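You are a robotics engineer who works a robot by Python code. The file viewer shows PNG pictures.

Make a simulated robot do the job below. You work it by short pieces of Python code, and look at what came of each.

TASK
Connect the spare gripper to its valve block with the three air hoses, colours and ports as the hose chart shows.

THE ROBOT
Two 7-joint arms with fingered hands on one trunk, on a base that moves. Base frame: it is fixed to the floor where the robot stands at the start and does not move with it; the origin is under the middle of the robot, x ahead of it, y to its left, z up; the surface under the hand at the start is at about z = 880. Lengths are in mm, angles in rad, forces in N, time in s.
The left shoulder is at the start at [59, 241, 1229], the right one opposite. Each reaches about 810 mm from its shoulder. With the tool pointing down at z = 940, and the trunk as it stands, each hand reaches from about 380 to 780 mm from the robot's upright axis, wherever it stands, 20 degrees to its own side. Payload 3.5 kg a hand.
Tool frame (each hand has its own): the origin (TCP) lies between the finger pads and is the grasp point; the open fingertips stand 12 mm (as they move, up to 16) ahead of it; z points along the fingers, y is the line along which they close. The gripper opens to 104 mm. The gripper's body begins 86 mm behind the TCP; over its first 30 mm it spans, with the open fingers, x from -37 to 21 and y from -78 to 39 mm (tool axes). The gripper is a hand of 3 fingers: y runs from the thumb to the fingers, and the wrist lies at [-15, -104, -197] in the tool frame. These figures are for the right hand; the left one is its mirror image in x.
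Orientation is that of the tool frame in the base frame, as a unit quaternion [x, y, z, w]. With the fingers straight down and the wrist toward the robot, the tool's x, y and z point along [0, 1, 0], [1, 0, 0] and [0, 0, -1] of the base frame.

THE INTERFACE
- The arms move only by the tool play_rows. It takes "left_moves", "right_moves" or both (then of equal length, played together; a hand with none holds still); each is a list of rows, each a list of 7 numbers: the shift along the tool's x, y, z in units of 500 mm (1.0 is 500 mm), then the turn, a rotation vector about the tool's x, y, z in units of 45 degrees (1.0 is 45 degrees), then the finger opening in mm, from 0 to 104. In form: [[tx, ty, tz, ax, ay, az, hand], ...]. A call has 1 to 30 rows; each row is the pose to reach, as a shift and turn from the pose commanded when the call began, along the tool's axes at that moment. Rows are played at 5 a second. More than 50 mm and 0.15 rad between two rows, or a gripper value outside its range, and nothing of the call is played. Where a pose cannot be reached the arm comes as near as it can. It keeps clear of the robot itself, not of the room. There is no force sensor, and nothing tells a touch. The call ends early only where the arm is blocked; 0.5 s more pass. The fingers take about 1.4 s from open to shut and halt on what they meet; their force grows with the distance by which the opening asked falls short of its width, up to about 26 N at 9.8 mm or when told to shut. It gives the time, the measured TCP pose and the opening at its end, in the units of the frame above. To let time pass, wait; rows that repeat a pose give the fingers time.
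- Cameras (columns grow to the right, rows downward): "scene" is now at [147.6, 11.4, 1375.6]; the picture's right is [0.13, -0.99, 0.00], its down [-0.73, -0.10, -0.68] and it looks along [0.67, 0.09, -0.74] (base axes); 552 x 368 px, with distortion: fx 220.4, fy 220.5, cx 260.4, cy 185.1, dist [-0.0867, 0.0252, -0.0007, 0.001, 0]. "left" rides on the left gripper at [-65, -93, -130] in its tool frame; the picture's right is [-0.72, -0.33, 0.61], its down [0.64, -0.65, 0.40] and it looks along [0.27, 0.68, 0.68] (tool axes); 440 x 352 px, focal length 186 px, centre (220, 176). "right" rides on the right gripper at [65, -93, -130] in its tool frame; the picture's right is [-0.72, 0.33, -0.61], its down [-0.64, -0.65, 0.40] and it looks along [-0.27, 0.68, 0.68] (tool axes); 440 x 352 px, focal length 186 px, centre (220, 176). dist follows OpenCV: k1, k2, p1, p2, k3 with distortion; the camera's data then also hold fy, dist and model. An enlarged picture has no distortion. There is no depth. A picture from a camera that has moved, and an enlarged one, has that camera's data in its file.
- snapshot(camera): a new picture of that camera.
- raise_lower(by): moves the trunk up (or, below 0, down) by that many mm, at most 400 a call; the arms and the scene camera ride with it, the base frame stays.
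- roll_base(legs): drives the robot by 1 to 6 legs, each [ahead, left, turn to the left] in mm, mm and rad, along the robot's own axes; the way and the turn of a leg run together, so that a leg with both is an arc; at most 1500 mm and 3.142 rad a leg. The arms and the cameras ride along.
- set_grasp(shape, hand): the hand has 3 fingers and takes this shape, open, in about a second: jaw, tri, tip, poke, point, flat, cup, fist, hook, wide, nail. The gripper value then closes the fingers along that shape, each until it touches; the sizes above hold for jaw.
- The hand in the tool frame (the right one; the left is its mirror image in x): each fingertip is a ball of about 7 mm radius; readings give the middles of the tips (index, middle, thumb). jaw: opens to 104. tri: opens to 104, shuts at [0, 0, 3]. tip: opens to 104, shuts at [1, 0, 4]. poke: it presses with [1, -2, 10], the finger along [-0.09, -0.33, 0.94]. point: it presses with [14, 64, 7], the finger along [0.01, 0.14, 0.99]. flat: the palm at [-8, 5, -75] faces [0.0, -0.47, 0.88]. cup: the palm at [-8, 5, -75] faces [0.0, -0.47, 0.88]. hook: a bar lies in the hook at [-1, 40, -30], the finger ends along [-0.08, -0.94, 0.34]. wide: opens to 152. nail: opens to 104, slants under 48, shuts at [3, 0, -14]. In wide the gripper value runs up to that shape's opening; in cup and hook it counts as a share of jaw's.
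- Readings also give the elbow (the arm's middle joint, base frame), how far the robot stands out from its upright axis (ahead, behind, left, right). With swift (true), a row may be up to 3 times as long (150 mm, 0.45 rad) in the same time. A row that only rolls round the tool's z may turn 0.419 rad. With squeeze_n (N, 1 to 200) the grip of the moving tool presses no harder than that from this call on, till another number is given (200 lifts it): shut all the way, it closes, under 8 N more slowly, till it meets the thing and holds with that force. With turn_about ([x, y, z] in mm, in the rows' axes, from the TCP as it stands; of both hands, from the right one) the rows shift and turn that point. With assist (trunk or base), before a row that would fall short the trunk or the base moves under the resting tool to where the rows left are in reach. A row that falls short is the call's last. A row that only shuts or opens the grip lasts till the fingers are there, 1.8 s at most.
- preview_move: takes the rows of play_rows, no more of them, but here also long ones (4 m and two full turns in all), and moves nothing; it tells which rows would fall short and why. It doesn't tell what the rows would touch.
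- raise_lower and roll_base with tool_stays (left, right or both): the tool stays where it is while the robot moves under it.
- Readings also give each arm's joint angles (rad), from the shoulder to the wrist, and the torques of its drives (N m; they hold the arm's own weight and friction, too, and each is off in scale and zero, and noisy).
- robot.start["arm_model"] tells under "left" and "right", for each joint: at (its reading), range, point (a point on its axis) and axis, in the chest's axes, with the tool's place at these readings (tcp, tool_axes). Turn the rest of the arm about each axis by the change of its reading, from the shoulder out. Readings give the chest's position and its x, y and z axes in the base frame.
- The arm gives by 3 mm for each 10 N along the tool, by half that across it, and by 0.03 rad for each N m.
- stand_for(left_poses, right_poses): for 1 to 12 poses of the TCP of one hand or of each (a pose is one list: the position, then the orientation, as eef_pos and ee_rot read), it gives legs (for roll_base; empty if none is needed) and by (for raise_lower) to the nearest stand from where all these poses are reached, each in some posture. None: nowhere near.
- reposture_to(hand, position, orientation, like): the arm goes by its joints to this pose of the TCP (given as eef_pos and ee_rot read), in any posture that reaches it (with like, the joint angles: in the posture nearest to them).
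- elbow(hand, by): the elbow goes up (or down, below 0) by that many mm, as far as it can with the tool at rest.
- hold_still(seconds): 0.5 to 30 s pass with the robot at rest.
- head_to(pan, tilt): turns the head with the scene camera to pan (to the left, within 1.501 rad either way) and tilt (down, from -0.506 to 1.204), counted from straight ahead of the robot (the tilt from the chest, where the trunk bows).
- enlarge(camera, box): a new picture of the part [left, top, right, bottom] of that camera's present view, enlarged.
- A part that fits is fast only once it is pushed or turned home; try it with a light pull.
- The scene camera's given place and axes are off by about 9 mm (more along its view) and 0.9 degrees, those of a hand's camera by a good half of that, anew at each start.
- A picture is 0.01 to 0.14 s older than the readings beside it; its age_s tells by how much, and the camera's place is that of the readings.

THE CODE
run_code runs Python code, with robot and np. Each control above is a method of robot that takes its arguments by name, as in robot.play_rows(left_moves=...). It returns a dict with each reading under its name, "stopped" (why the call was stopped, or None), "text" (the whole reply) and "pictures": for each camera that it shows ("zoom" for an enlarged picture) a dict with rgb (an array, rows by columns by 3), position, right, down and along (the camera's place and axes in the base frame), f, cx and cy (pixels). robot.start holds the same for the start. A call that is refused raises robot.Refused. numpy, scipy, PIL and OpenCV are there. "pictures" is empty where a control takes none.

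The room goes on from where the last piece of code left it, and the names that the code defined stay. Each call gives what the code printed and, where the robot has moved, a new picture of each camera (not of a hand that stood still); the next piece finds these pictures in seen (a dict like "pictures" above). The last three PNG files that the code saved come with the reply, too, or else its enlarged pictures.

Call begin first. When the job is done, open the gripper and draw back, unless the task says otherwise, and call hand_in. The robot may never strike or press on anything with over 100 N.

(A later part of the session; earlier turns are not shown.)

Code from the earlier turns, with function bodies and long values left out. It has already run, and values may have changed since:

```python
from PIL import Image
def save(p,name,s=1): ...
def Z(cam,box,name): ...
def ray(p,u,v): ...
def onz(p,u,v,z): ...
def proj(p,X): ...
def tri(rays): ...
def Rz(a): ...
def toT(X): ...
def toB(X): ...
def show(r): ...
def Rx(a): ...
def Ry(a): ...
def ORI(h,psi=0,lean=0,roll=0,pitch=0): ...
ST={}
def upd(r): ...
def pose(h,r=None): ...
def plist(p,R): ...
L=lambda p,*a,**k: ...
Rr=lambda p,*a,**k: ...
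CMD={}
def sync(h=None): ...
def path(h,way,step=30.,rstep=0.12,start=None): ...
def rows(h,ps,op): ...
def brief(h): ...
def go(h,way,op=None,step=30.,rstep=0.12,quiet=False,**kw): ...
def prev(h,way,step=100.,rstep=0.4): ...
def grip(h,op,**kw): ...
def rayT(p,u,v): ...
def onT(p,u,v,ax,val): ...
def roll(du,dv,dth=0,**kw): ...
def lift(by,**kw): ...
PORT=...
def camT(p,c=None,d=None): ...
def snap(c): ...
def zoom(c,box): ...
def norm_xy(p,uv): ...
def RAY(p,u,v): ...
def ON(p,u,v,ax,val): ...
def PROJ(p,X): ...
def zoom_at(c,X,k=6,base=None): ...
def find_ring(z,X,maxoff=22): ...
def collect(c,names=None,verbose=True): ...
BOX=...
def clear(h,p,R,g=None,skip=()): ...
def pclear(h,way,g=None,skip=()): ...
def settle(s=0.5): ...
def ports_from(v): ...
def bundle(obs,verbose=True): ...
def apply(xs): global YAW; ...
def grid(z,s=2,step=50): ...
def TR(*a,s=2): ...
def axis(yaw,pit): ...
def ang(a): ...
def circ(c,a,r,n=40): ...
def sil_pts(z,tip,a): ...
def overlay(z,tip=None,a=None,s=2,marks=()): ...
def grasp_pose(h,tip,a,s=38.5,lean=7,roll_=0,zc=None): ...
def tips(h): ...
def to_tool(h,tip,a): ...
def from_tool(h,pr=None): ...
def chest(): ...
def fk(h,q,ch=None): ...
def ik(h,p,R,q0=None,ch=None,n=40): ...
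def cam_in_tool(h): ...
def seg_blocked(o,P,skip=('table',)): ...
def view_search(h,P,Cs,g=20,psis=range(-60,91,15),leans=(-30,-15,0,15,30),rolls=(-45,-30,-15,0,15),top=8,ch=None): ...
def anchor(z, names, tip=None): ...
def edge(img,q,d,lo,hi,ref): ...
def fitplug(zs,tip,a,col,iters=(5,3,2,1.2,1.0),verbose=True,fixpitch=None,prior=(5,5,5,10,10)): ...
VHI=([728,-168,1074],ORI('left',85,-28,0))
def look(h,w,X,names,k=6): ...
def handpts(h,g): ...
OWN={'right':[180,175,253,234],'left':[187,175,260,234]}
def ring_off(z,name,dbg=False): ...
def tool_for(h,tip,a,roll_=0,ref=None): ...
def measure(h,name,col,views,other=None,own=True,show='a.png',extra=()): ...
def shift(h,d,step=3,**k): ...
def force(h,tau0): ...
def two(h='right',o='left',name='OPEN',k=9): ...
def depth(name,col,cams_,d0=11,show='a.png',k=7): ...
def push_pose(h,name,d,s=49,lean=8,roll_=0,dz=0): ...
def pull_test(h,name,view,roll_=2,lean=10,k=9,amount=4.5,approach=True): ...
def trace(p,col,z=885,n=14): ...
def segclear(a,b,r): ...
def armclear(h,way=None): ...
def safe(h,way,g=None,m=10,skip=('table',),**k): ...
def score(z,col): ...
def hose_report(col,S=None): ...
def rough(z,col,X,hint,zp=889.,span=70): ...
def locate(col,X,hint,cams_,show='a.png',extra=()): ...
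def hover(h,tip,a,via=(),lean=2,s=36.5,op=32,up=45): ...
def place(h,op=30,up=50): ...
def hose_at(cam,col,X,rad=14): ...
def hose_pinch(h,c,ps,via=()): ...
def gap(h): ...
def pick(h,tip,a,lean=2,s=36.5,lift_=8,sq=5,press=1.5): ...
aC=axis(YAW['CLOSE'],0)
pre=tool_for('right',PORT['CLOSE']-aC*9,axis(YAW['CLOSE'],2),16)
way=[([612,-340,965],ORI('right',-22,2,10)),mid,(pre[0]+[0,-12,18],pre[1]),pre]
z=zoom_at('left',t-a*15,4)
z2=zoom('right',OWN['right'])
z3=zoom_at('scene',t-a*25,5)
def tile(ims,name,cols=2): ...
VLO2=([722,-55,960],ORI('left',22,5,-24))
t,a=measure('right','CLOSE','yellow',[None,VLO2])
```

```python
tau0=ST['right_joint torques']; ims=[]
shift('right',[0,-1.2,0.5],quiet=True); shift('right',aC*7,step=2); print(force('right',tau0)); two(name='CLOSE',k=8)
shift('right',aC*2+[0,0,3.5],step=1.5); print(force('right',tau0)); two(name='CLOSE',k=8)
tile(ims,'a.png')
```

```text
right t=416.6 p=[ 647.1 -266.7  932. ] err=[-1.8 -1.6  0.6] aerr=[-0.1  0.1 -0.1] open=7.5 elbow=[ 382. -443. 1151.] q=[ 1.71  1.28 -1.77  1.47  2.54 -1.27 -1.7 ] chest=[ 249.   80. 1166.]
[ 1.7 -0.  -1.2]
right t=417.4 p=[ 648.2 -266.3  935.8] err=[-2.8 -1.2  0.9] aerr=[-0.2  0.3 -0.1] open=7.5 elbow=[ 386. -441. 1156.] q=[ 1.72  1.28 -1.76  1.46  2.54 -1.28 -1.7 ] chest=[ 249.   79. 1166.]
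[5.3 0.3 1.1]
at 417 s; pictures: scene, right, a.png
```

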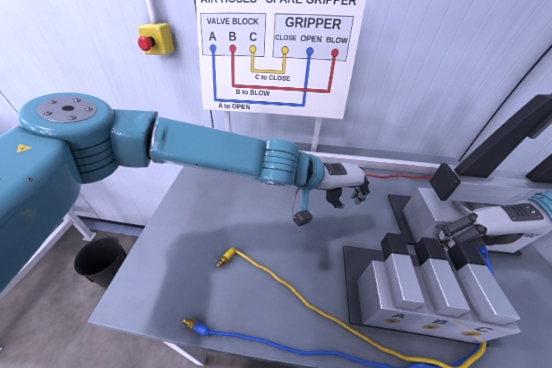

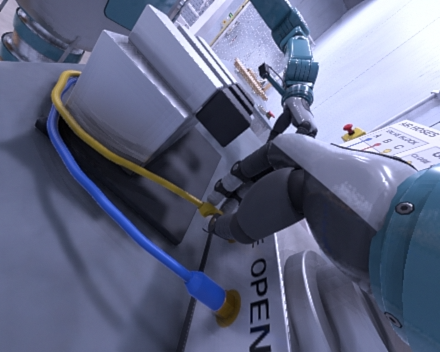

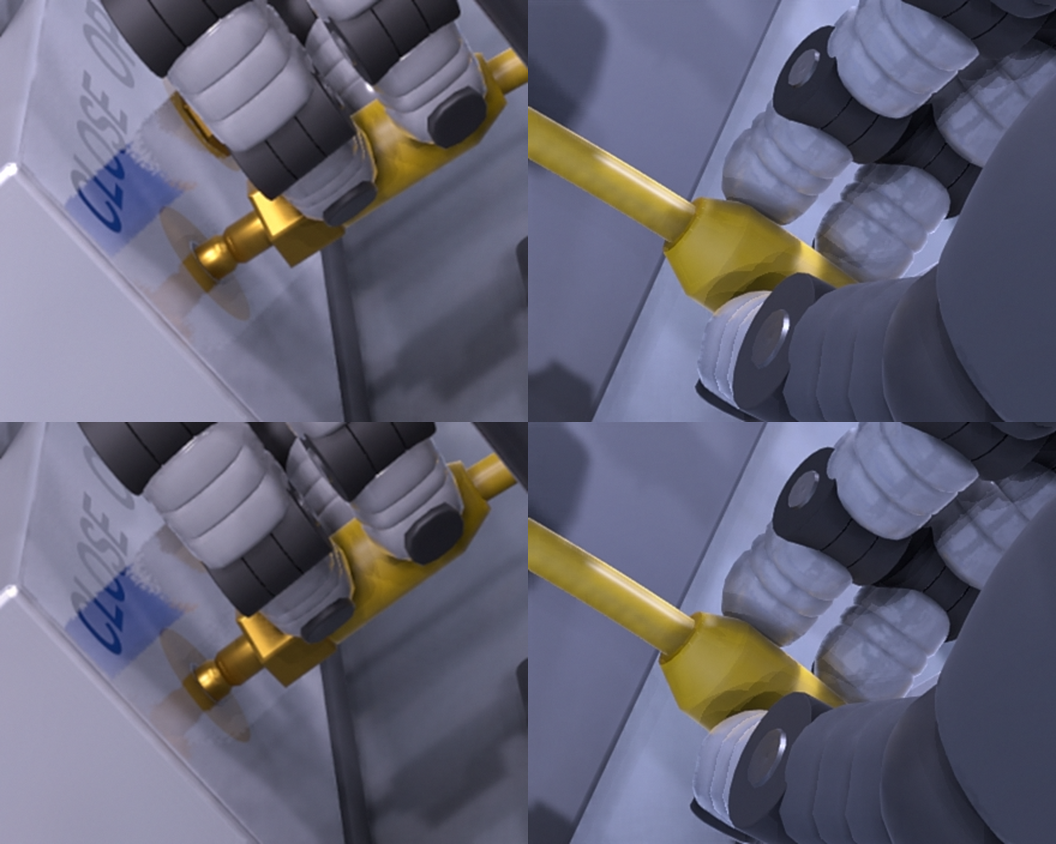

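```python
ims=[]
shift('right',aC*3+[0,0,1.2],step=1.5,squeeze_n=10); print(force('right',tau0),gap('right')); two(name='CLOSE',k=8)
shift('right',aC*3,step=1.5,squeeze_n=12); print(force('right',tau0),gap('right'),np.round(np.array(ST['right_joint torques'])-tau0,2)); two(name='CLOSE',k=8)
tile(ims,'a.png'); print(ST['stands out'])
```

```text
right t=418.3 p=[ 650.3 -265.8  937.8] err=[-3.6 -0.7  1.7] aerr=[-0.1  0.4  0.1] open=7.2 elbow=[ 386. -440. 1155.] q=[ 1.72  1.27 -1.76  1.45  2.54 -1.29 -1.7 ] chest=[ 250.   80. 1165.]
[ 7.5 -0.8  0.3] 23.8
right t=418.9 p=[ 653.  -267.4  937.8] err=[-3.9 -2.4  1.7] aerr=[-0.1  0.5  0.1] open=6.6 elbow=[ 389. -440. 1155.] q=[ 1.71  1.26 -1.76  1.43  2.54 -1.29 -1.7 ] chest=[ 250.   80. 1165.]
[7.5 1.2 0.8] 23.2 [ 2.26 -1.67  1.77 -1.31  0.    1.07 -0.19]
[560.0, 240.0, 348.0, 585.0]
at 419 s; pictures: scene, right, a.png
```

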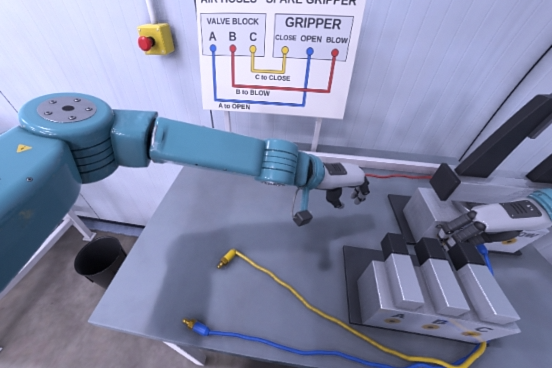

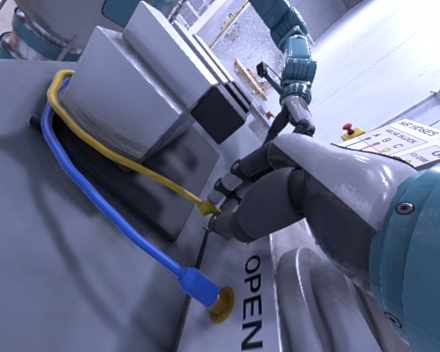

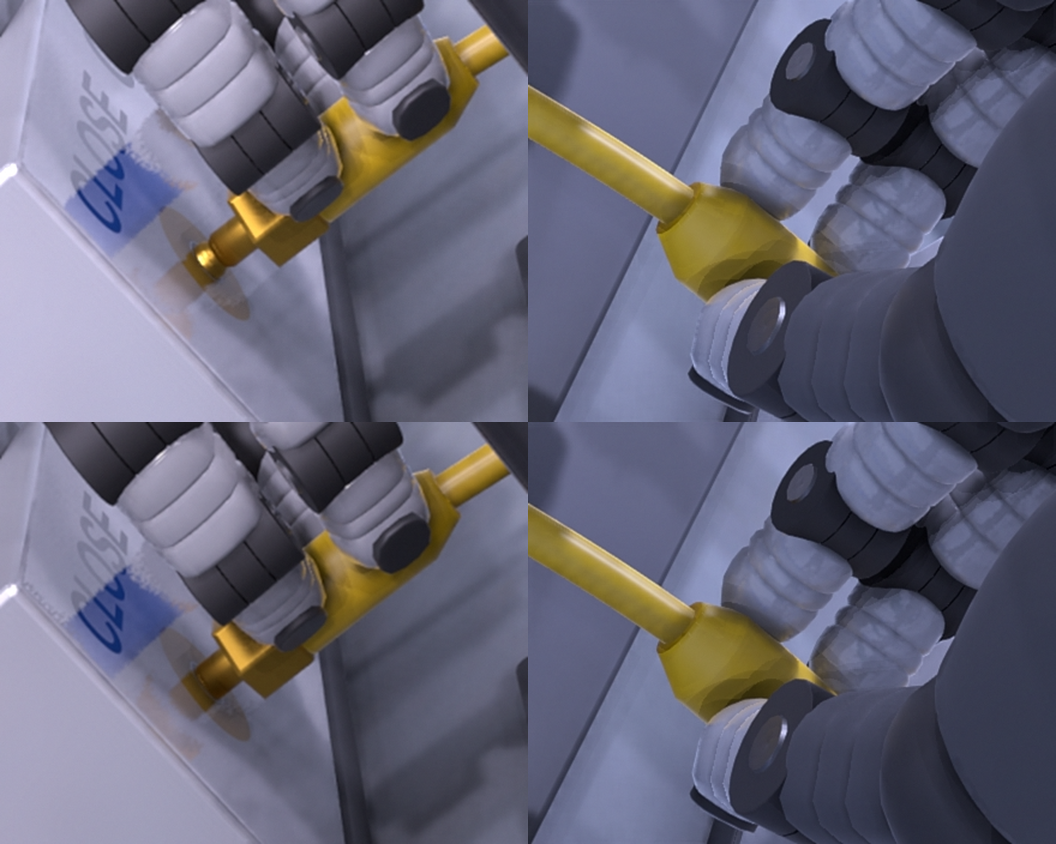

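```python
ims=[]
shift('right',aC*3.5,step=1.5,squeeze_n=15); print(force('right',tau0),gap('right'),np.round(np.array(ST['right_joint torques'])-tau0,2)); two(name='CLOSE',k=8)
shift('right',-aC*4,step=2,squeeze_n=6); grip('right',18); settle(); two(name='CLOSE',k=8)
tile(ims,'a.png')
```

```text
right t=419.8 p=[ 655.6 -266.4  938.4] err=[-4.8 -1.4  2.3] aerr=[0.  0.5 0.1] open=6.5 elbow=[ 391. -440. 1155.] q=[ 1.71  1.25 -1.76  1.42  2.55 -1.3  -1.7 ] chest=[ 250.   80. 1166.]
[11.8  0.2 -1.6] 22.5 [ 1.72 -1.72  2.39 -2.68 -0.16  1.92 -0.39]
right t=420.7 p=[ 654.4 -266.2  936.9] err=[-2.  -1.2  0.8] aerr=[-0.2  0.4  0.1] open=6.3 elbow=[ 387. -438. 1153.] q=[ 1.71  1.26 -1.75  1.43  2.54 -1.29 -1.7 ] chest=[ 249.   80. 1166.]
right t=422.3 p=[ 656.8 -266.3  937.5] err=[ 0.4 -1.2  1.4] aerr=[-0.1  0.   0. ] open=19.3 elbow=[ 386. -439. 1153.] q=[ 1.71  1.25 -1.75  1.43  2.54 -1.29 -1.7 ] chest=[ 250.   80. 1166.]
at 423 s; pictures: scene, right, a.png
```

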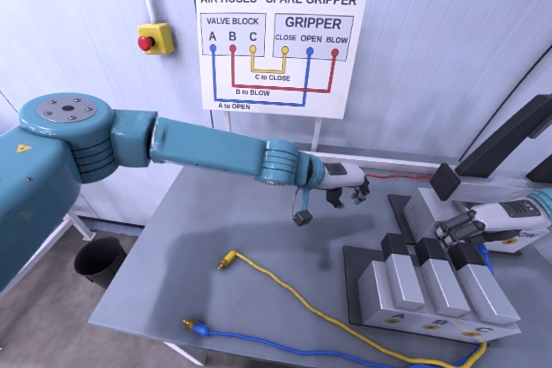

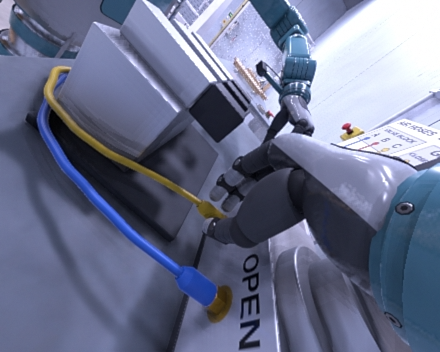

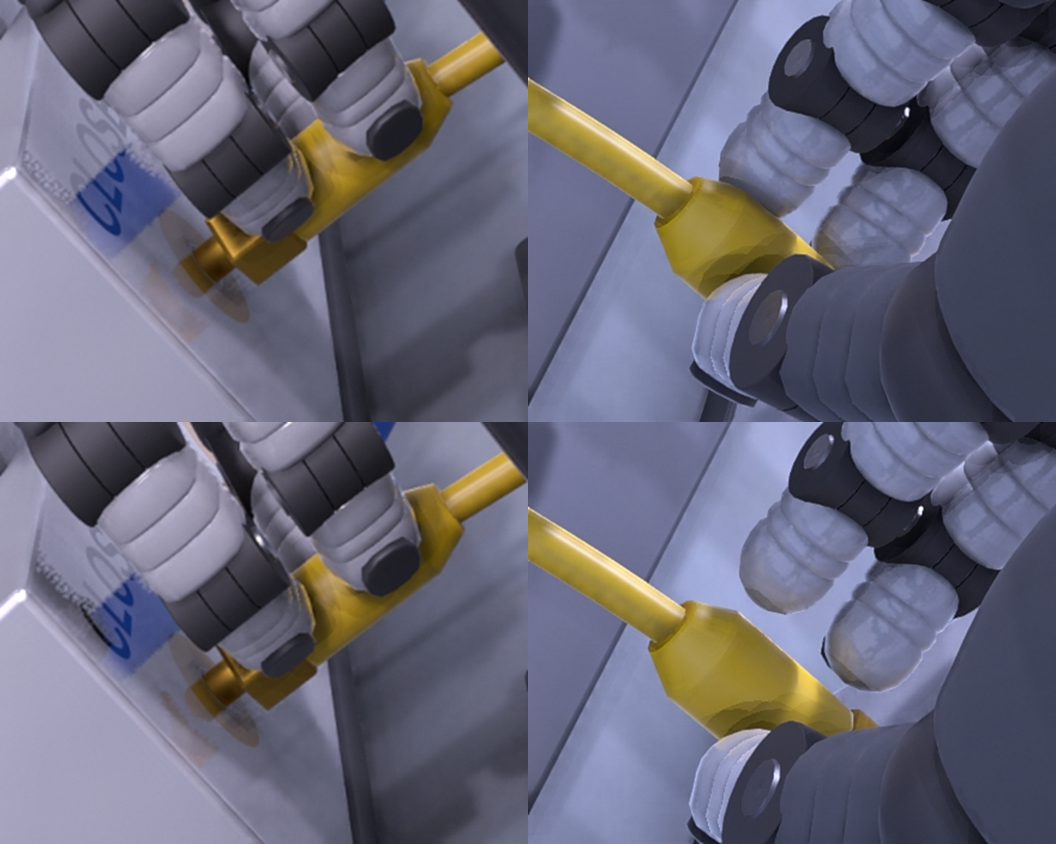

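```python
grip('right',24,quiet=True); p,R=CMD['right']
BOX['plugCLOSE']=([636,-273,922],[682,-255,940])
way=[(p+[-10,0,0]-R[:,2]*8,None),(p+[-14,0,0]-R[:,2]*35,None),([625,-335,1020],ORI('right',-15,5,0))]
print(pclear('right',way,24,('table','plugCLOSE')),clear('right',np.array(way[-1][0]),way[-1][1],104))
go('right',way,step=10); upd(robot.set_grasp(shape='tip',hand='right')); grip('right',24,quiet=True); settle(); sync('right')
for le in(3,5,8):
    for rl in(10,16,22):
        print(le,rl,[clear('right',*push_pose('right','CLOSE',d,49,le,rl),g,('table','plugCLOSE')) for d,g in((9,24),(16,10))])
zs_,t,an=depth('CLOSE','yellow',['left','right'],d0=9); t,a=fitplug(zs_,t,an,'yellow'); print(t-PORT['CLOSE'])
tile([overlay(z,t,a,1.3,['CLOSE']) for z in zs_],'a.png',3)
```

```text
(6.6, 'gfingR', 16) (32.8, 'solC', 0)
right t=426.5 p=[ 623.5 -336.6 1021.5] err=[-1.5 -1.6  1.5] aerr=[0.2 0.  0. ] open=24.5 elbow=[ 320. -462. 1172.] q=[ 1.94  1.49 -1.61  1.68  2.16 -1.39 -1.16] chest=[ 250.   80. 1166.]
3 10 [(8.6, 'solC', 6), (10.6, 'gfingR', 16)]
3 16 [(9.6, 'solC', 6), (7.7, 'cross', 16)]
3 22 [(7.0, 'cross', 16), (0.3, 'cross', 16)]
5 10 [(7.0, 'solC', 6), (13.9, 'grip', 4)]
5 16 [(8.0, 'solC', 6), (13.7, 'cross', 16)]
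5 22 [(10.6, 'solC', 6), (7.1, 'cross', 16)]
8 10 [(4.5, 'solC', 6), (10.5, 'solC', 9)]
8 16 [(5.6, 'solC', 6), (13.4, 'solC', 6)]
8 22 [(8.4, 'solC', 6), (15.1, 'grip', 4)]
   left off [-0.1 -0.1] {'boot': (26, 0.16, 0.18), 'cone': (1, -0.02, 0.0), 'hex': (7, -0.09, 0.09), 'nose': (3, 0.03, 0.12)}
   right off [-0.2 -0.8] {'boot': (24, 0.0, 0.22), 'hex': (7, 0.06, 0.03), 'nose': (3, -0.12, 0.0), 'tip': (3, 0.02, 0.0)}
tip [ 688.18 -263.35  929.41] yaw,pitch [1.06 2.04] sd [0.96 0.84 0.69 0.29 0.24]
[ 7.1    0.973 -1.752]
at 430 s; pictures: scene, right, a.png
```

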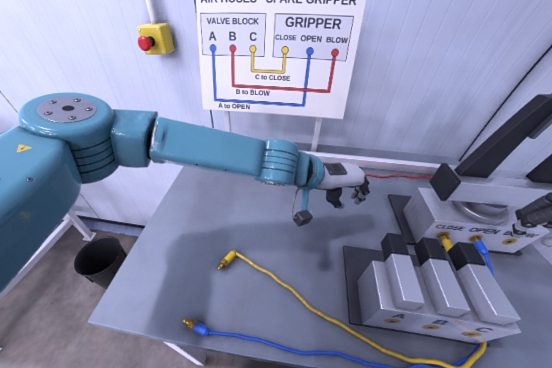

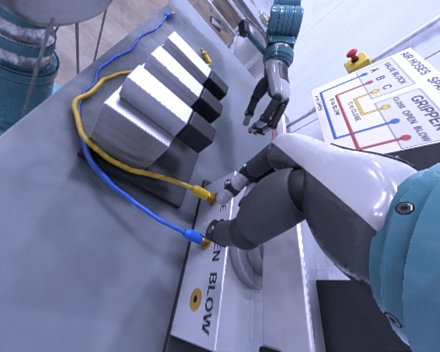

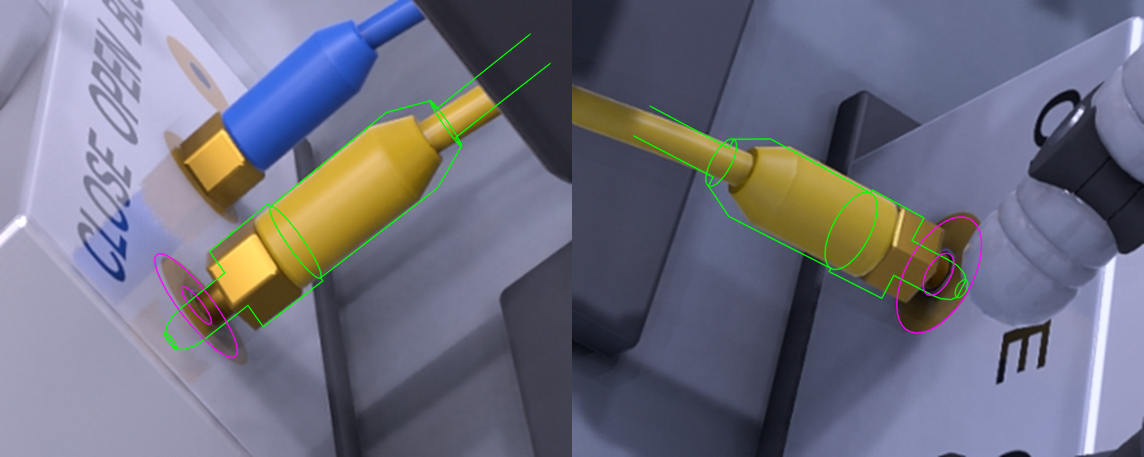

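```python
def push_home(h,name,view,d0=10,lean=5,roll_=0,via=(),steps=3,k=8,s=48.5,skip=()):
    an=axis(YAW[name],0); pp,Rp=push_pose(h,name,d0,s,lean,roll_,-0.8)
    way=list(via)+[(pp-Rp[:,2]*32,Rp),(pp-Rp[:,2]*14,Rp)]
    c=pclear(h,way+[(pp,Rp)],24,('table','plug'+name)+tuple(skip)); print(c,armclear(h,way)); assert c[0]>3
    go(h,way,op=24,step=12,quiet=True); settle(); e=pose(h)[0]-CMD[h][0]; CMD[h]=(CMD[h][0]+e*0.6,CMD[h][1])
    go(h,[(pp,Rp)],step=5,quiet=True); settle(); brief(h); tau=ST[h+'_joint torques']
    grip(h,0,squeeze_n=12,quiet=True); settle(); print('closed',force(h,tau),ST[h+'_fingertips'])
    A=[overlay(zoom_at(view,PORT[name]-an*15,k),s=1.1)];B=[overlay(zoom(h,OWN[h]),s=1.1)]
    for i in range(steps):
        shift(h,an*4,step=2,squeeze_n=20); print('F',force(h,tau))
        if i>=steps-2: A.append(overlay(zoom_at(view,PORT[name]-an*15,k),s=1.1)); B.append(overlay(zoom(h,OWN[h]),s=1.1))
    tile(A+B,'a.png',3); return tau
tau0=push_home('right','CLOSE','left',10,5,16,via=[([634,-300,995],ORI('right',0,5,10))])
```

```text
(9.4, 'solC', 6) ((24, 'gfingR'), np.float64(0.5))
right t=434.6 p=[ 643.3 -266.5  933.8] err=[ 0.6 -1.1  0.3] aerr=[-0.1  0.4 -0. ] open=24.2 elbow=[ 370. -448. 1152.] q=[ 1.72  1.32 -1.77  1.52  2.54 -1.23 -1.68] chest=[ 250.   79. 1165.]
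closed [-1.5 -0.6  1.7] [[1.5, 11.9, 4.2], [-9.1, -2.8, -57.4], [0.4, -14.2, 2.2]]
right t=437.7 p=[ 645.8 -265.   935.4] err=[-0.8  0.3  1.9] aerr=[-0.1  0.4 -0. ] open=10.5 elbow=[ 375. -442. 1152.] q=[ 1.72  1.31 -1.77  1.51  2.54 -1.23 -1.68] chest=[ 250.   79. 1165.]
F [2.9 1.  0.4]
right t=438.4 p=[ 645.8 -265.9  934.3] err=[-4.8 -0.6  0.8] aerr=[-0.1  0.6  0.1] open=9.2 elbow=[ 377. -443. 1153.] q=[ 1.72  1.3  -1.77  1.5   2.54 -1.24 -1.68] chest=[ 248.   80. 1165.]
F [10.1  1.6 -1.3]
right t=439.0 p=[ 647.9 -265.   935.4] err=[-6.7  0.2  1.9] aerr=[-0.1  0.7  0.2] open=9.2 elbow=[ 378. -447. 1152.] q=[ 1.72  1.29 -1.77  1.48  2.54 -1.25 -1.68] chest=[ 248.   79. 1165.]
F [17.   1.1 -2. ]
at 439 s; pictures: scene, right, a.png
```

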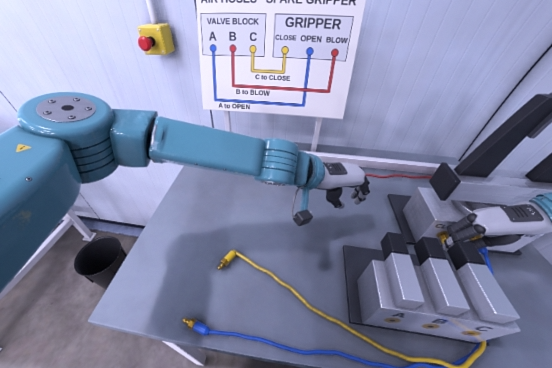

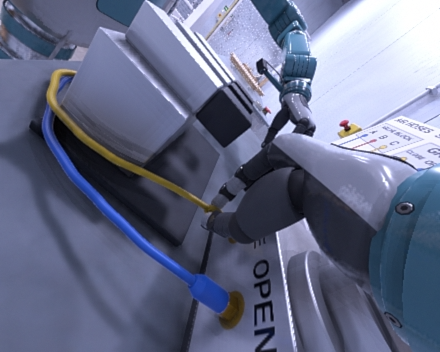

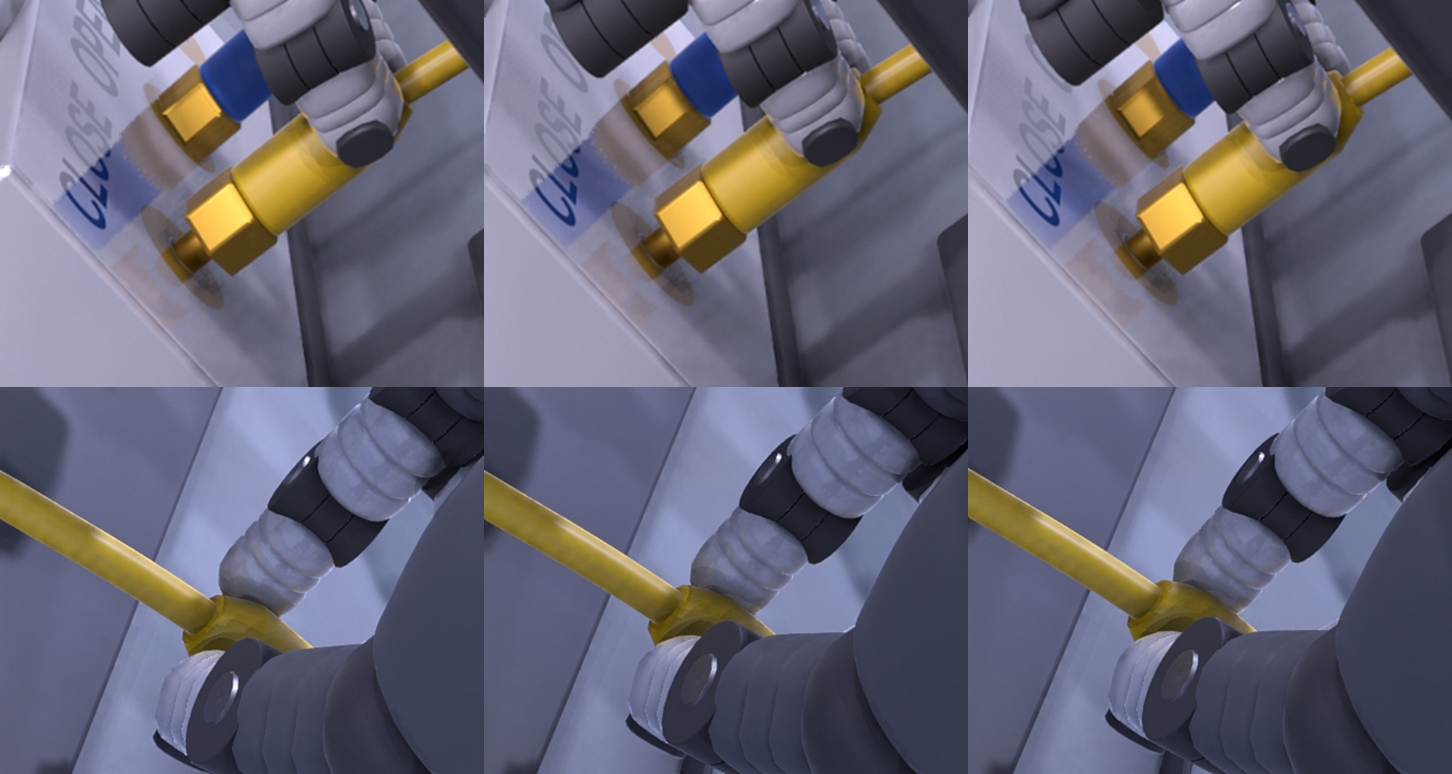

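```python
ims=[]
shift('right',aC*3.5,step=1.5,squeeze_n=26); print('F',force('right',tau0)); two(name='CLOSE',k=8)
tile(ims,'a.png')
```

```text
right t=440.0 p=[ 649.6 -264.   935. ] err=[-8.5  1.2  1.5] aerr=[-0.2  1.   0.6] open=8.4 elbow=[ 381. -441. 1152.] q=[ 1.71  1.28 -1.76  1.47  2.54 -1.25 -1.68] chest=[ 248.   80. 1165.]
F [20.3  0.  -4.5]
at 440 s; pictures: scene, a.png
```

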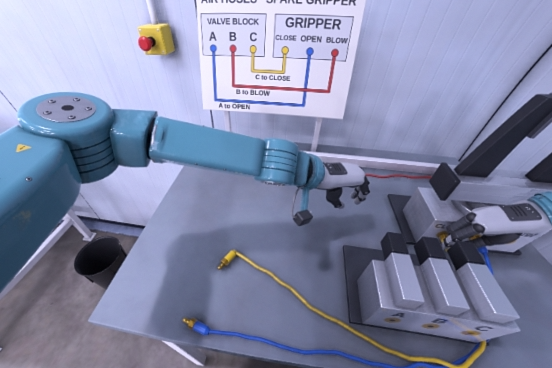

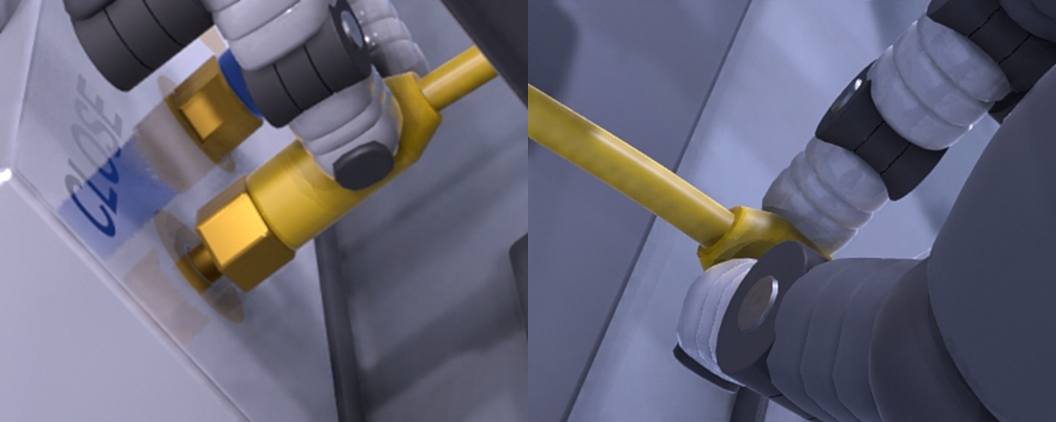

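```python
ims=[]
shift('right',-aC*8,step=3,squeeze_n=8,quiet=True); grip('right',22,quiet=True); settle()
p=pose('right')[0]; print(p); pp,Rp=push_pose('right','CLOSE',10.5,51.5,5,16,-1.8); print(pp)
shift('right',pp-p,step=3); settle(); brief('right'); tau0=ST['right_joint torques']; two(name='CLOSE',k=8)
grip('right',0,squeeze_n=12,quiet=True); settle(); print(force('right',tau0),ST['right_fingertips']); two(name='CLOSE',k=8)
tile(ims,'a.png')
```

```text
[ 648.213 -265.724  934.9  ]
[ 640.109 -265.382  932.537]
right t=444.1 p=[ 640.9 -265.2  931.7] err=[-1.1 -0.3  0.5] aerr=[-0.3  0.3 -0.1] open=20.0 elbow=[ 370. -447. 1151.] q=[ 1.7   1.32 -1.76  1.53  2.53 -1.22 -1.68] chest=[ 250.   80. 1165.]
right t=444.6 p=[ 641.1 -265.2  931.8] err=[-0.9 -0.2  0.6] aerr=[-0.3  0.3 -0.1] open=20.0 elbow=[ 370. -447. 1151.] q=[ 1.7   1.32 -1.76  1.53  2.53 -1.22 -1.68] chest=[ 250.   80. 1165.]
[ 1.  -0.3  2.2] [[1.4, 9.5, 3.9], [-7.5, -3.1, -56.1], [0.1, -13.5, 2.8]]
at 446 s; pictures: scene, right, a.png
```

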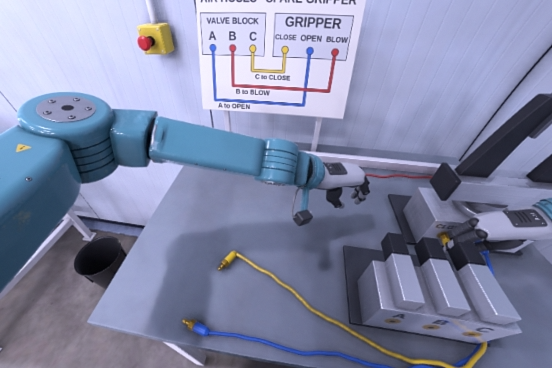

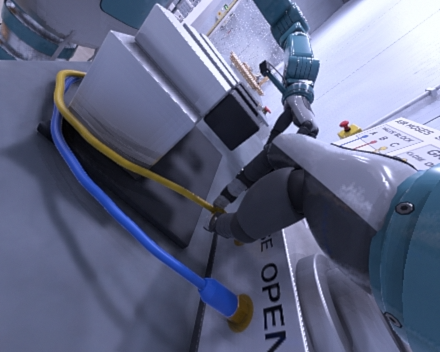

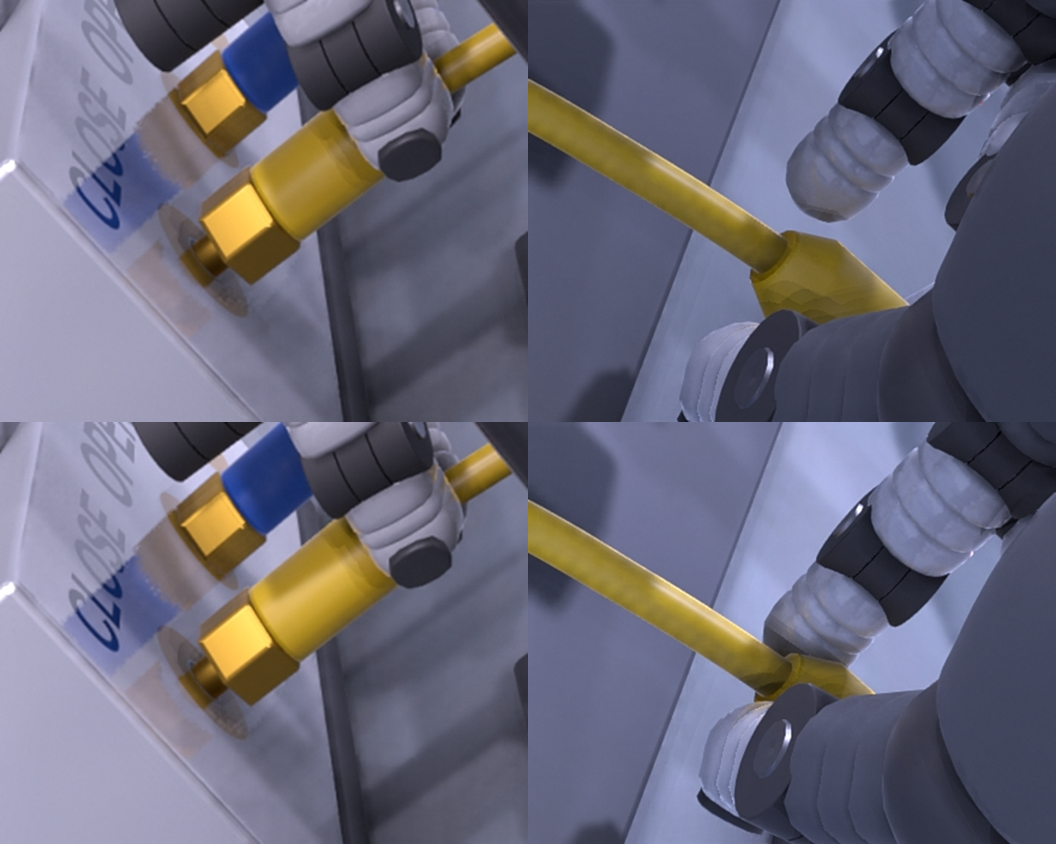

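```python
ims=[]
for i,d in enumerate((4,4,3,3)):
    p1=pose('right')[0]; shift('right',aC*d+[0,0,-0.3],step=2,squeeze_n=22); F=force('right',tau0); print('F',F)
    if i>=1: two(name='CLOSE',k=8)
    if i>=2 and (pose('right')[0]-p1)[0]>3.3: break
tile(ims[0::2]+ims[1::2],'a.png',len(ims)//2)
```

```text
right t=447.4 p=[ 642.8 -264.9  932.4] err=[-3.2 -0.   1.5] aerr=[-0.2  0.6  0.1] open=6.8 elbow=[ 371. -446. 1152.] q=[ 1.7   1.32 -1.76  1.52  2.53 -1.23 -1.68] chest=[ 249.   80. 1165.]
F [ 9.3  0.6 -0.4]
right t=448.1 p=[ 644.  -265.7  930.8] err=[-6.  -0.9  0.2] aerr=[-0.1  0.8  0.3] open=6.6 elbow=[ 375. -444. 1153.] q=[ 1.7   1.31 -1.75  1.5   2.53 -1.24 -1.68] chest=[ 248.   79. 1165.]
F [15.1 -0.7 -1. ]
right t=448.7 p=[ 643.6 -265.   931.4] err=[-9.4 -0.2  1.1] aerr=[-0.1  0.9  0.4] open=6.6 elbow=[ 375. -445. 1153.] q=[ 1.7   1.3  -1.75  1.49  2.54 -1.24 -1.68] chest=[ 247.   80. 1165.]
F [19.5 -2.5 -1.9]
right t=449.4 p=[ 647.8 -264.3  931.2] err=[-8.2  0.5  1.2] aerr=[-0.1  0.9  0.4] open=6.6 elbow=[ 379. -441. 1152.] q=[ 1.69  1.29 -1.75  1.48  2.54 -1.24 -1.68] chest=[ 247.   79. 1165.]
F [19.9 -2.1 -2. ]
at 449 s; pictures: scene, right, a.png
```

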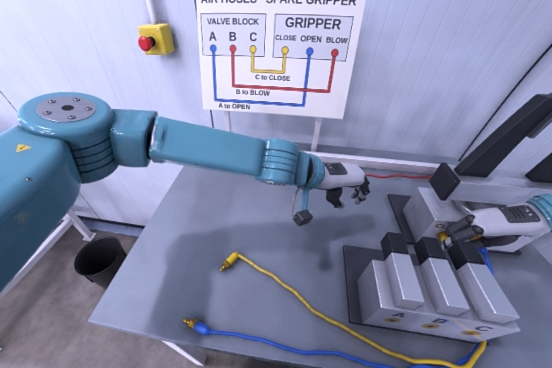

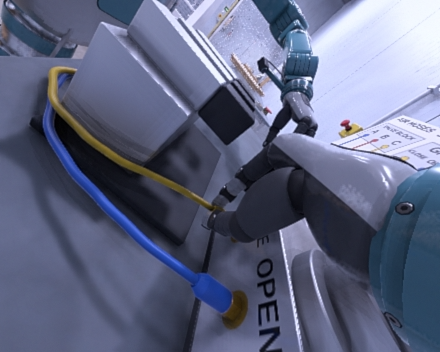

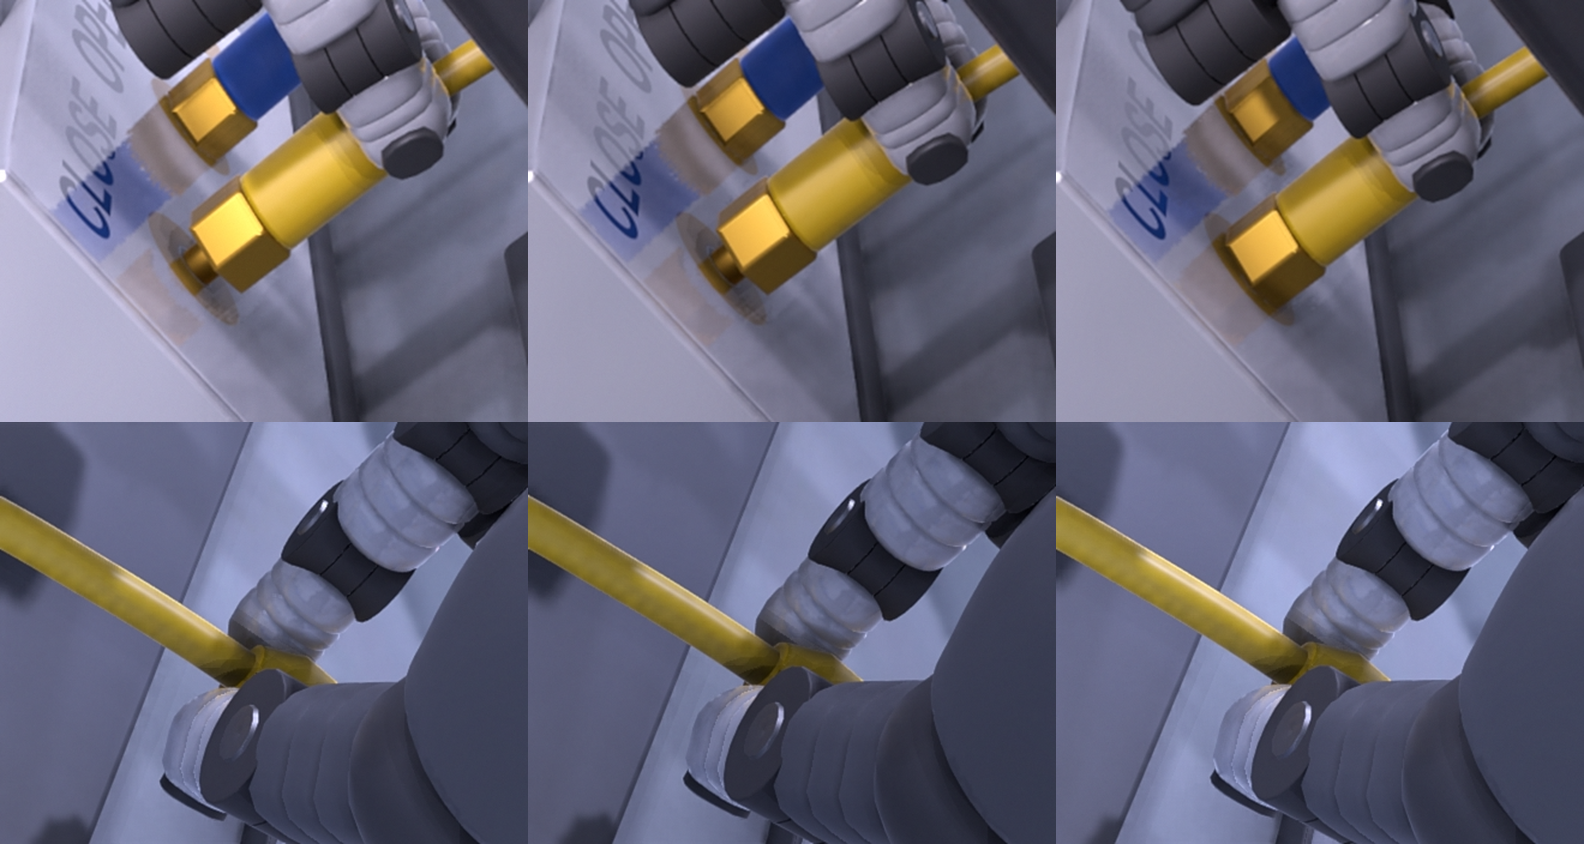

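```python
def pull_test(h,name,view,roll_=2,lean=8,k=8,amount=4.5,s=41,unload=8):
    an=axis(YAW[name],0)
    if unload: shift(h,-an*unload,step=3,squeeze_n=10,quiet=True)
    grip(h,22,quiet=True); settle(); sync(h)
    pp,Rp=push_pose(h,name,14,s,lean,roll_,-0.8); c=pclear(h,[(pp,Rp)],22,('table','plug'+name)); print(c); assert c[0]>2
    go(h,[(pp,Rp)],step=5,rstep=0.04,quiet=True); grip(h,0,squeeze_n=14,quiet=True); settle(); tau=ST[h+'_joint torques']; brief(h)
    a=overlay(zoom_at(view,PORT[name]-an*15,k),s=1.1)
    shift(h,-an*amount,step=1.5,quiet=True); settle(); brief(h); print('pull F',force(h,tau))
    b=overlay(zoom_at(view,PORT[name]-an*15,k),s=1.1)
    shift(h,an*(amount-1),step=2,quiet=True); grip(h,24,quiet=True); p,R=CMD[h]
    go(h,[(p-an*6-R[:,2]*14,None),(p-an*12-R[:,2]*45,None)],step=12,quiet=True); settle()
    c=overlay(zoom_at(view,PORT[name]-an*15,k),s=1.1); tile([a,b,c],'c.png',3)
pull_test('right','CLOSE','left',roll_=15,lean=7)
```

```text
(8.8, 'grip', 4)
right t=455.0 p=[ 653.9 -263.8  935. ] err=[-0.1  1.3  1.5] aerr=[ 0.2 -0.1 -0.1] open=12.4 elbow=[ 370. -448. 1153.] q=[ 1.7   1.32 -1.73  1.52  2.51 -1.19 -1.69] chest=[ 251.   80. 1165.]
right t=456.4 p=[ 650.8 -264.5  935. ] err=[1.3 0.8 1.5] aerr=[ 0.1 -0.5 -0.4] open=12.0 elbow=[ 370. -447. 1154.] q=[ 1.7   1.33 -1.73  1.54  2.51 -1.18 -1.69] chest=[ 251.   80. 1165.]
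pull F [-6.1  1.6 -1.6]
at 461 s; pictures: scene, right, c.png
```

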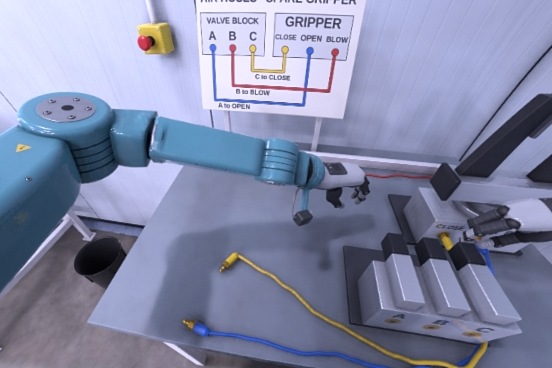

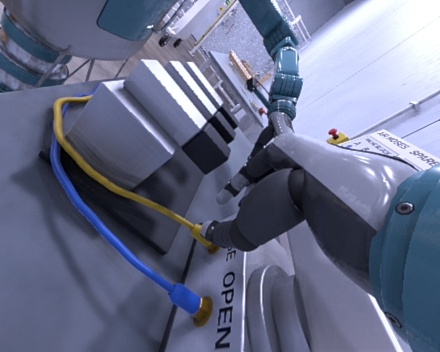

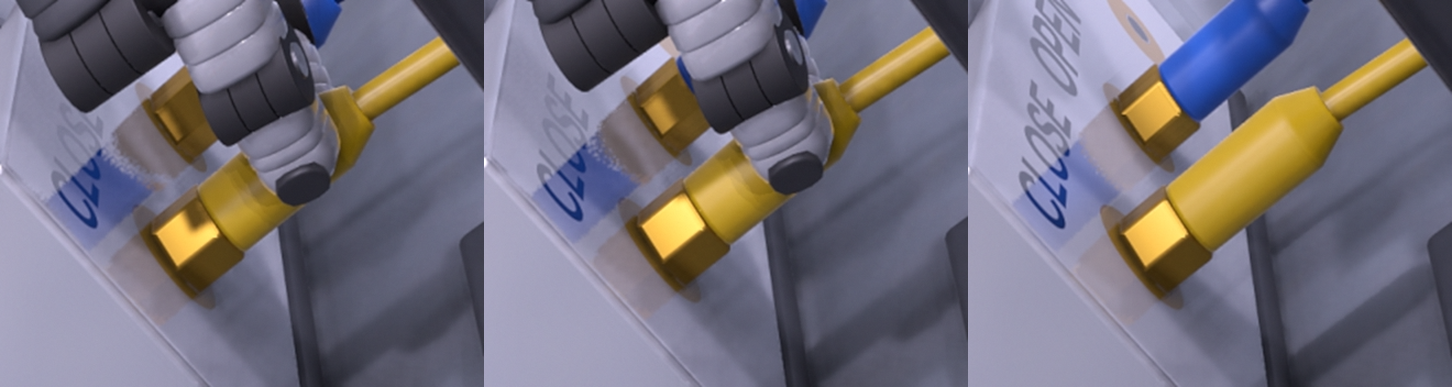

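```python
sync()
safe('left',[([700,100,1080],ORI('left',40,0,0)),([620,430,1080],ORI('left',60,0,0))],step=40,quiet=True)
p,R=CMD['right']
way=[([615,-300,1030],ORI('right',-10,5,5)),([600,-260,1070],ORI('right',-35,0,0)),([640,-100,1070],ORI('right',-70,0,0)),([830,-50,1010],ORI('right',-90,0,3))]
safe('right',way,step=30,m=5); upd(robot.set_grasp(shape='tri',hand='right')); grip('right',24); print(armclear('right'))
for X in([913,-60],[915,-38]): print(hose_at('right','red',X))
```

```text
clear hand (83.0, 'vplate', 2) arm ((205, 'solA'), np.float64(0.5))
clear hand (9.0, 'solC', 3) arm ((43, 'wall'), np.float64(0.1))
right t=468.5 p=[ 829.1  -48.5 1007.5] err=[-0.9  1.5 -2.5] aerr=[-0.5  0.2  0.1] open=25.6 elbow=[ 543. -284. 1216.] q=[ 1.95  0.5  -1.76  1.53  1.13 -1.16  1.15] chest=[ 249.   79. 1165.]
right t=471.4 p=[ 829.2  -48.6 1007. ] err=[-0.8  1.4 -3. ] aerr=[-0.4  0.1  0.2] open=24.1 elbow=[ 540. -284. 1216.] q=[ 1.95  0.5  -1.76  1.53  1.13 -1.16  1.16] chest=[ 249.   79. 1165.]
((66, 'gfingL'), np.float64(0.0))
(array([914.982, -59.774]), np.float64(-92.3852140316459))
(array([916.558, -38.053]), np.float64(-92.15369380574548))
at 471 s; pictures: scene, right, left, 1028_zoom.png, 1030_zoom.png
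```

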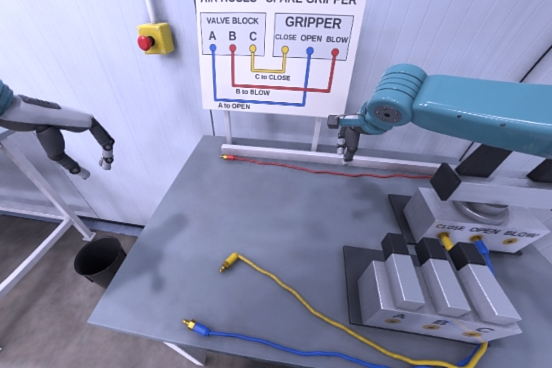

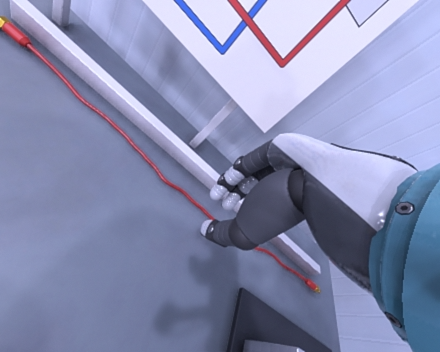

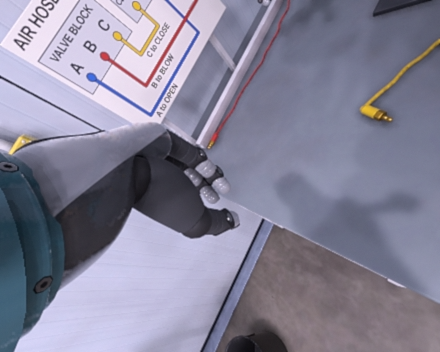

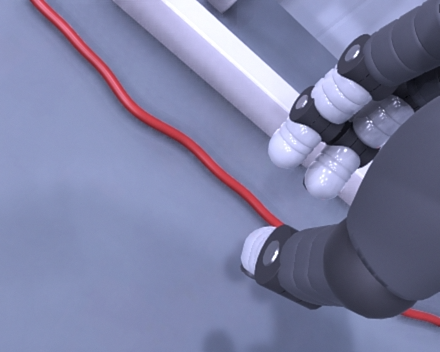

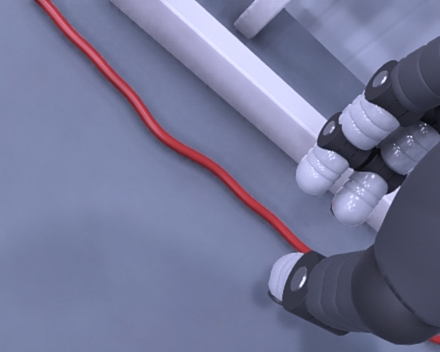

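```python
c,ps=hose_at('scene','red',[912,-100]); print(c,ps)
sync('right'); hose_pinch('right',np.array([912.5,-100]),-90)
ims=[]
for p,ps in (([850,-85,893],-88),([780,-50,893],-80)):
    safe('right',[(p,ORI('right',ps,0,2.5))],step=10); ims.append(snap('scene')['rgb']); ims.append(snap('right')['rgb'])
tile(ims,'a.png')
```

```text
[911.143 -99.79 ] -92.80300152273846
clear hand (20.4, 'bar', 3) arm ((26, 'gfingL'), np.float64(0.1))
right t=477.3 p=[913.3 -98.5 893.7] err=[0.8 1.5 2.4] aerr=[-0.  -0.3 -0.3] open=0.0 elbow=[ 558. -249. 1142.] q=[ 1.68  0.37 -1.78  0.98  1.14 -0.83  0.86] chest=[ 249.   80. 1167.]
clear hand (33.3, 'bar', 4) arm ((23, 'cross'), np.float64(0.1))
right t=479.1 p=[848.7 -84.  894.4] err=[-1.3  1.   1.4] aerr=[ 0.1 -0.3 -0.5] open=0.0 elbow=[ 540. -295. 1153.] q=[ 1.74  0.54 -1.83  1.43  0.96 -0.92  1.15] chest=[ 251.   80. 1165.]
clear hand (48.0, 'solA', 16) arm ((44, 'cross'), np.float64(0.0))
right t=481.2 p=[779.9 -50.8 895. ] err=[-0.1 -0.8  2. ] aerr=[ 0.1  0.2 -0.2] open=0.0 elbow=[ 531. -319. 1154.] q=[ 1.75  0.62 -1.84  1.75  0.87 -0.99  1.24] chest=[ 249.   80. 1166.]
at 481 s; pictures: scene, right, a.png
```

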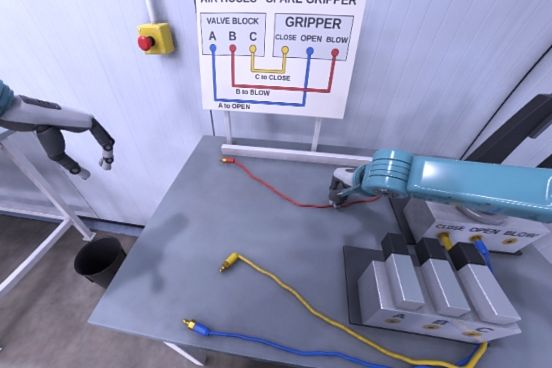

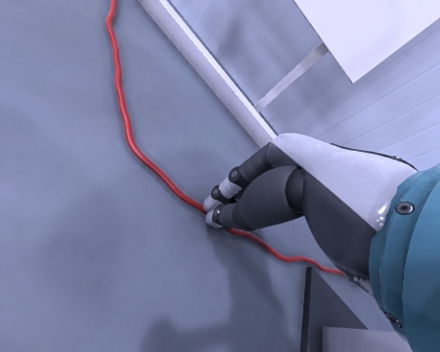

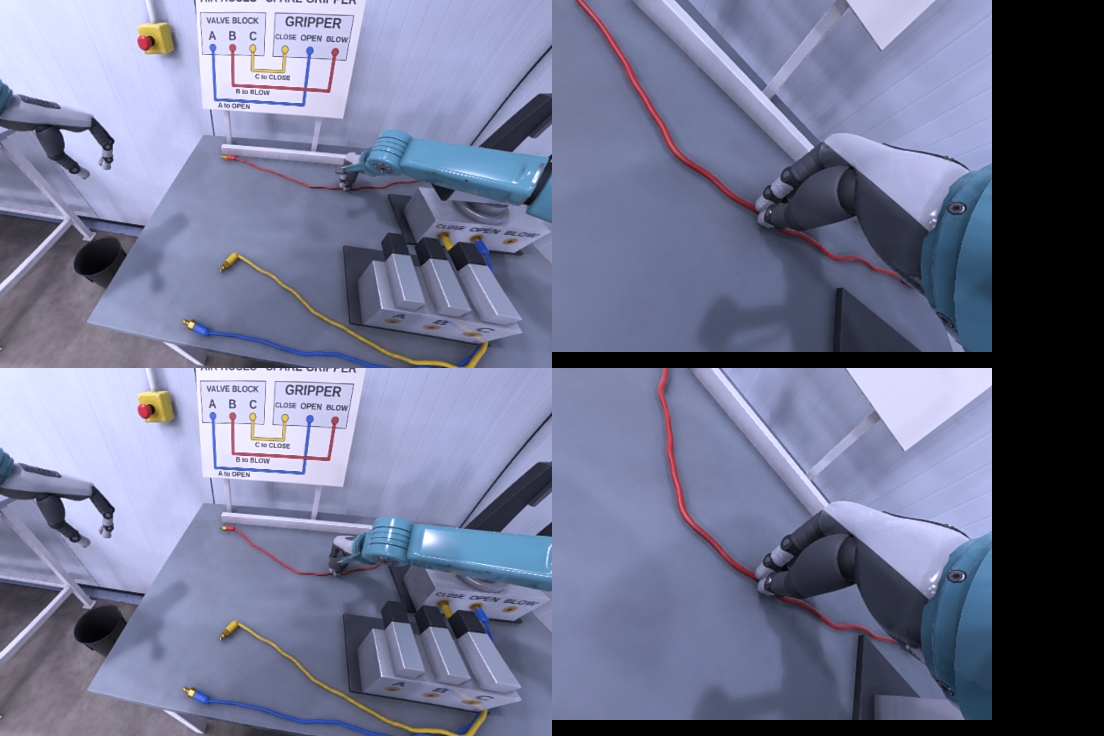

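```python
ims=[]
for p,ps in (([720,20,893],-72),([690,100,893],-65)):
    safe('right',[(p,ORI('right',ps,0,2.5))],step=10); ims.append(snap('scene')['rgb']); ims.append(snap('right')['rgb'])
tile(ims,'a.png')
```

```text
clear hand (40.9, 'solA', 16) arm ((38, 'solA'), np.float64(0.0))
right t=483.9 p=[722.5  20.2 893.2] err=[2.5 0.2 0.2] aerr=[-0.  -0.4 -0.5] open=0.0 elbow=[ 543. -290. 1157.] q=[ 1.74  0.53 -1.83  1.92  0.78 -1.09  1.36] chest=[ 249.   80. 1166.]
clear hand (54.6, 'solA', 16) arm ((47, 'solA'), np.float64(0.0))
right t=486.3 p=[691.  101.8 893.3] err=[1.  1.8 0.3] aerr=[-0.1  0.2 -0.4] open=0.0 elbow=[ 562. -231. 1149.] q=[ 1.72  0.32 -1.8   1.87  0.8  -1.13  1.37] chest=[ 249.   80. 1166.]
at 486 s; pictures: scene, right, a.png
```

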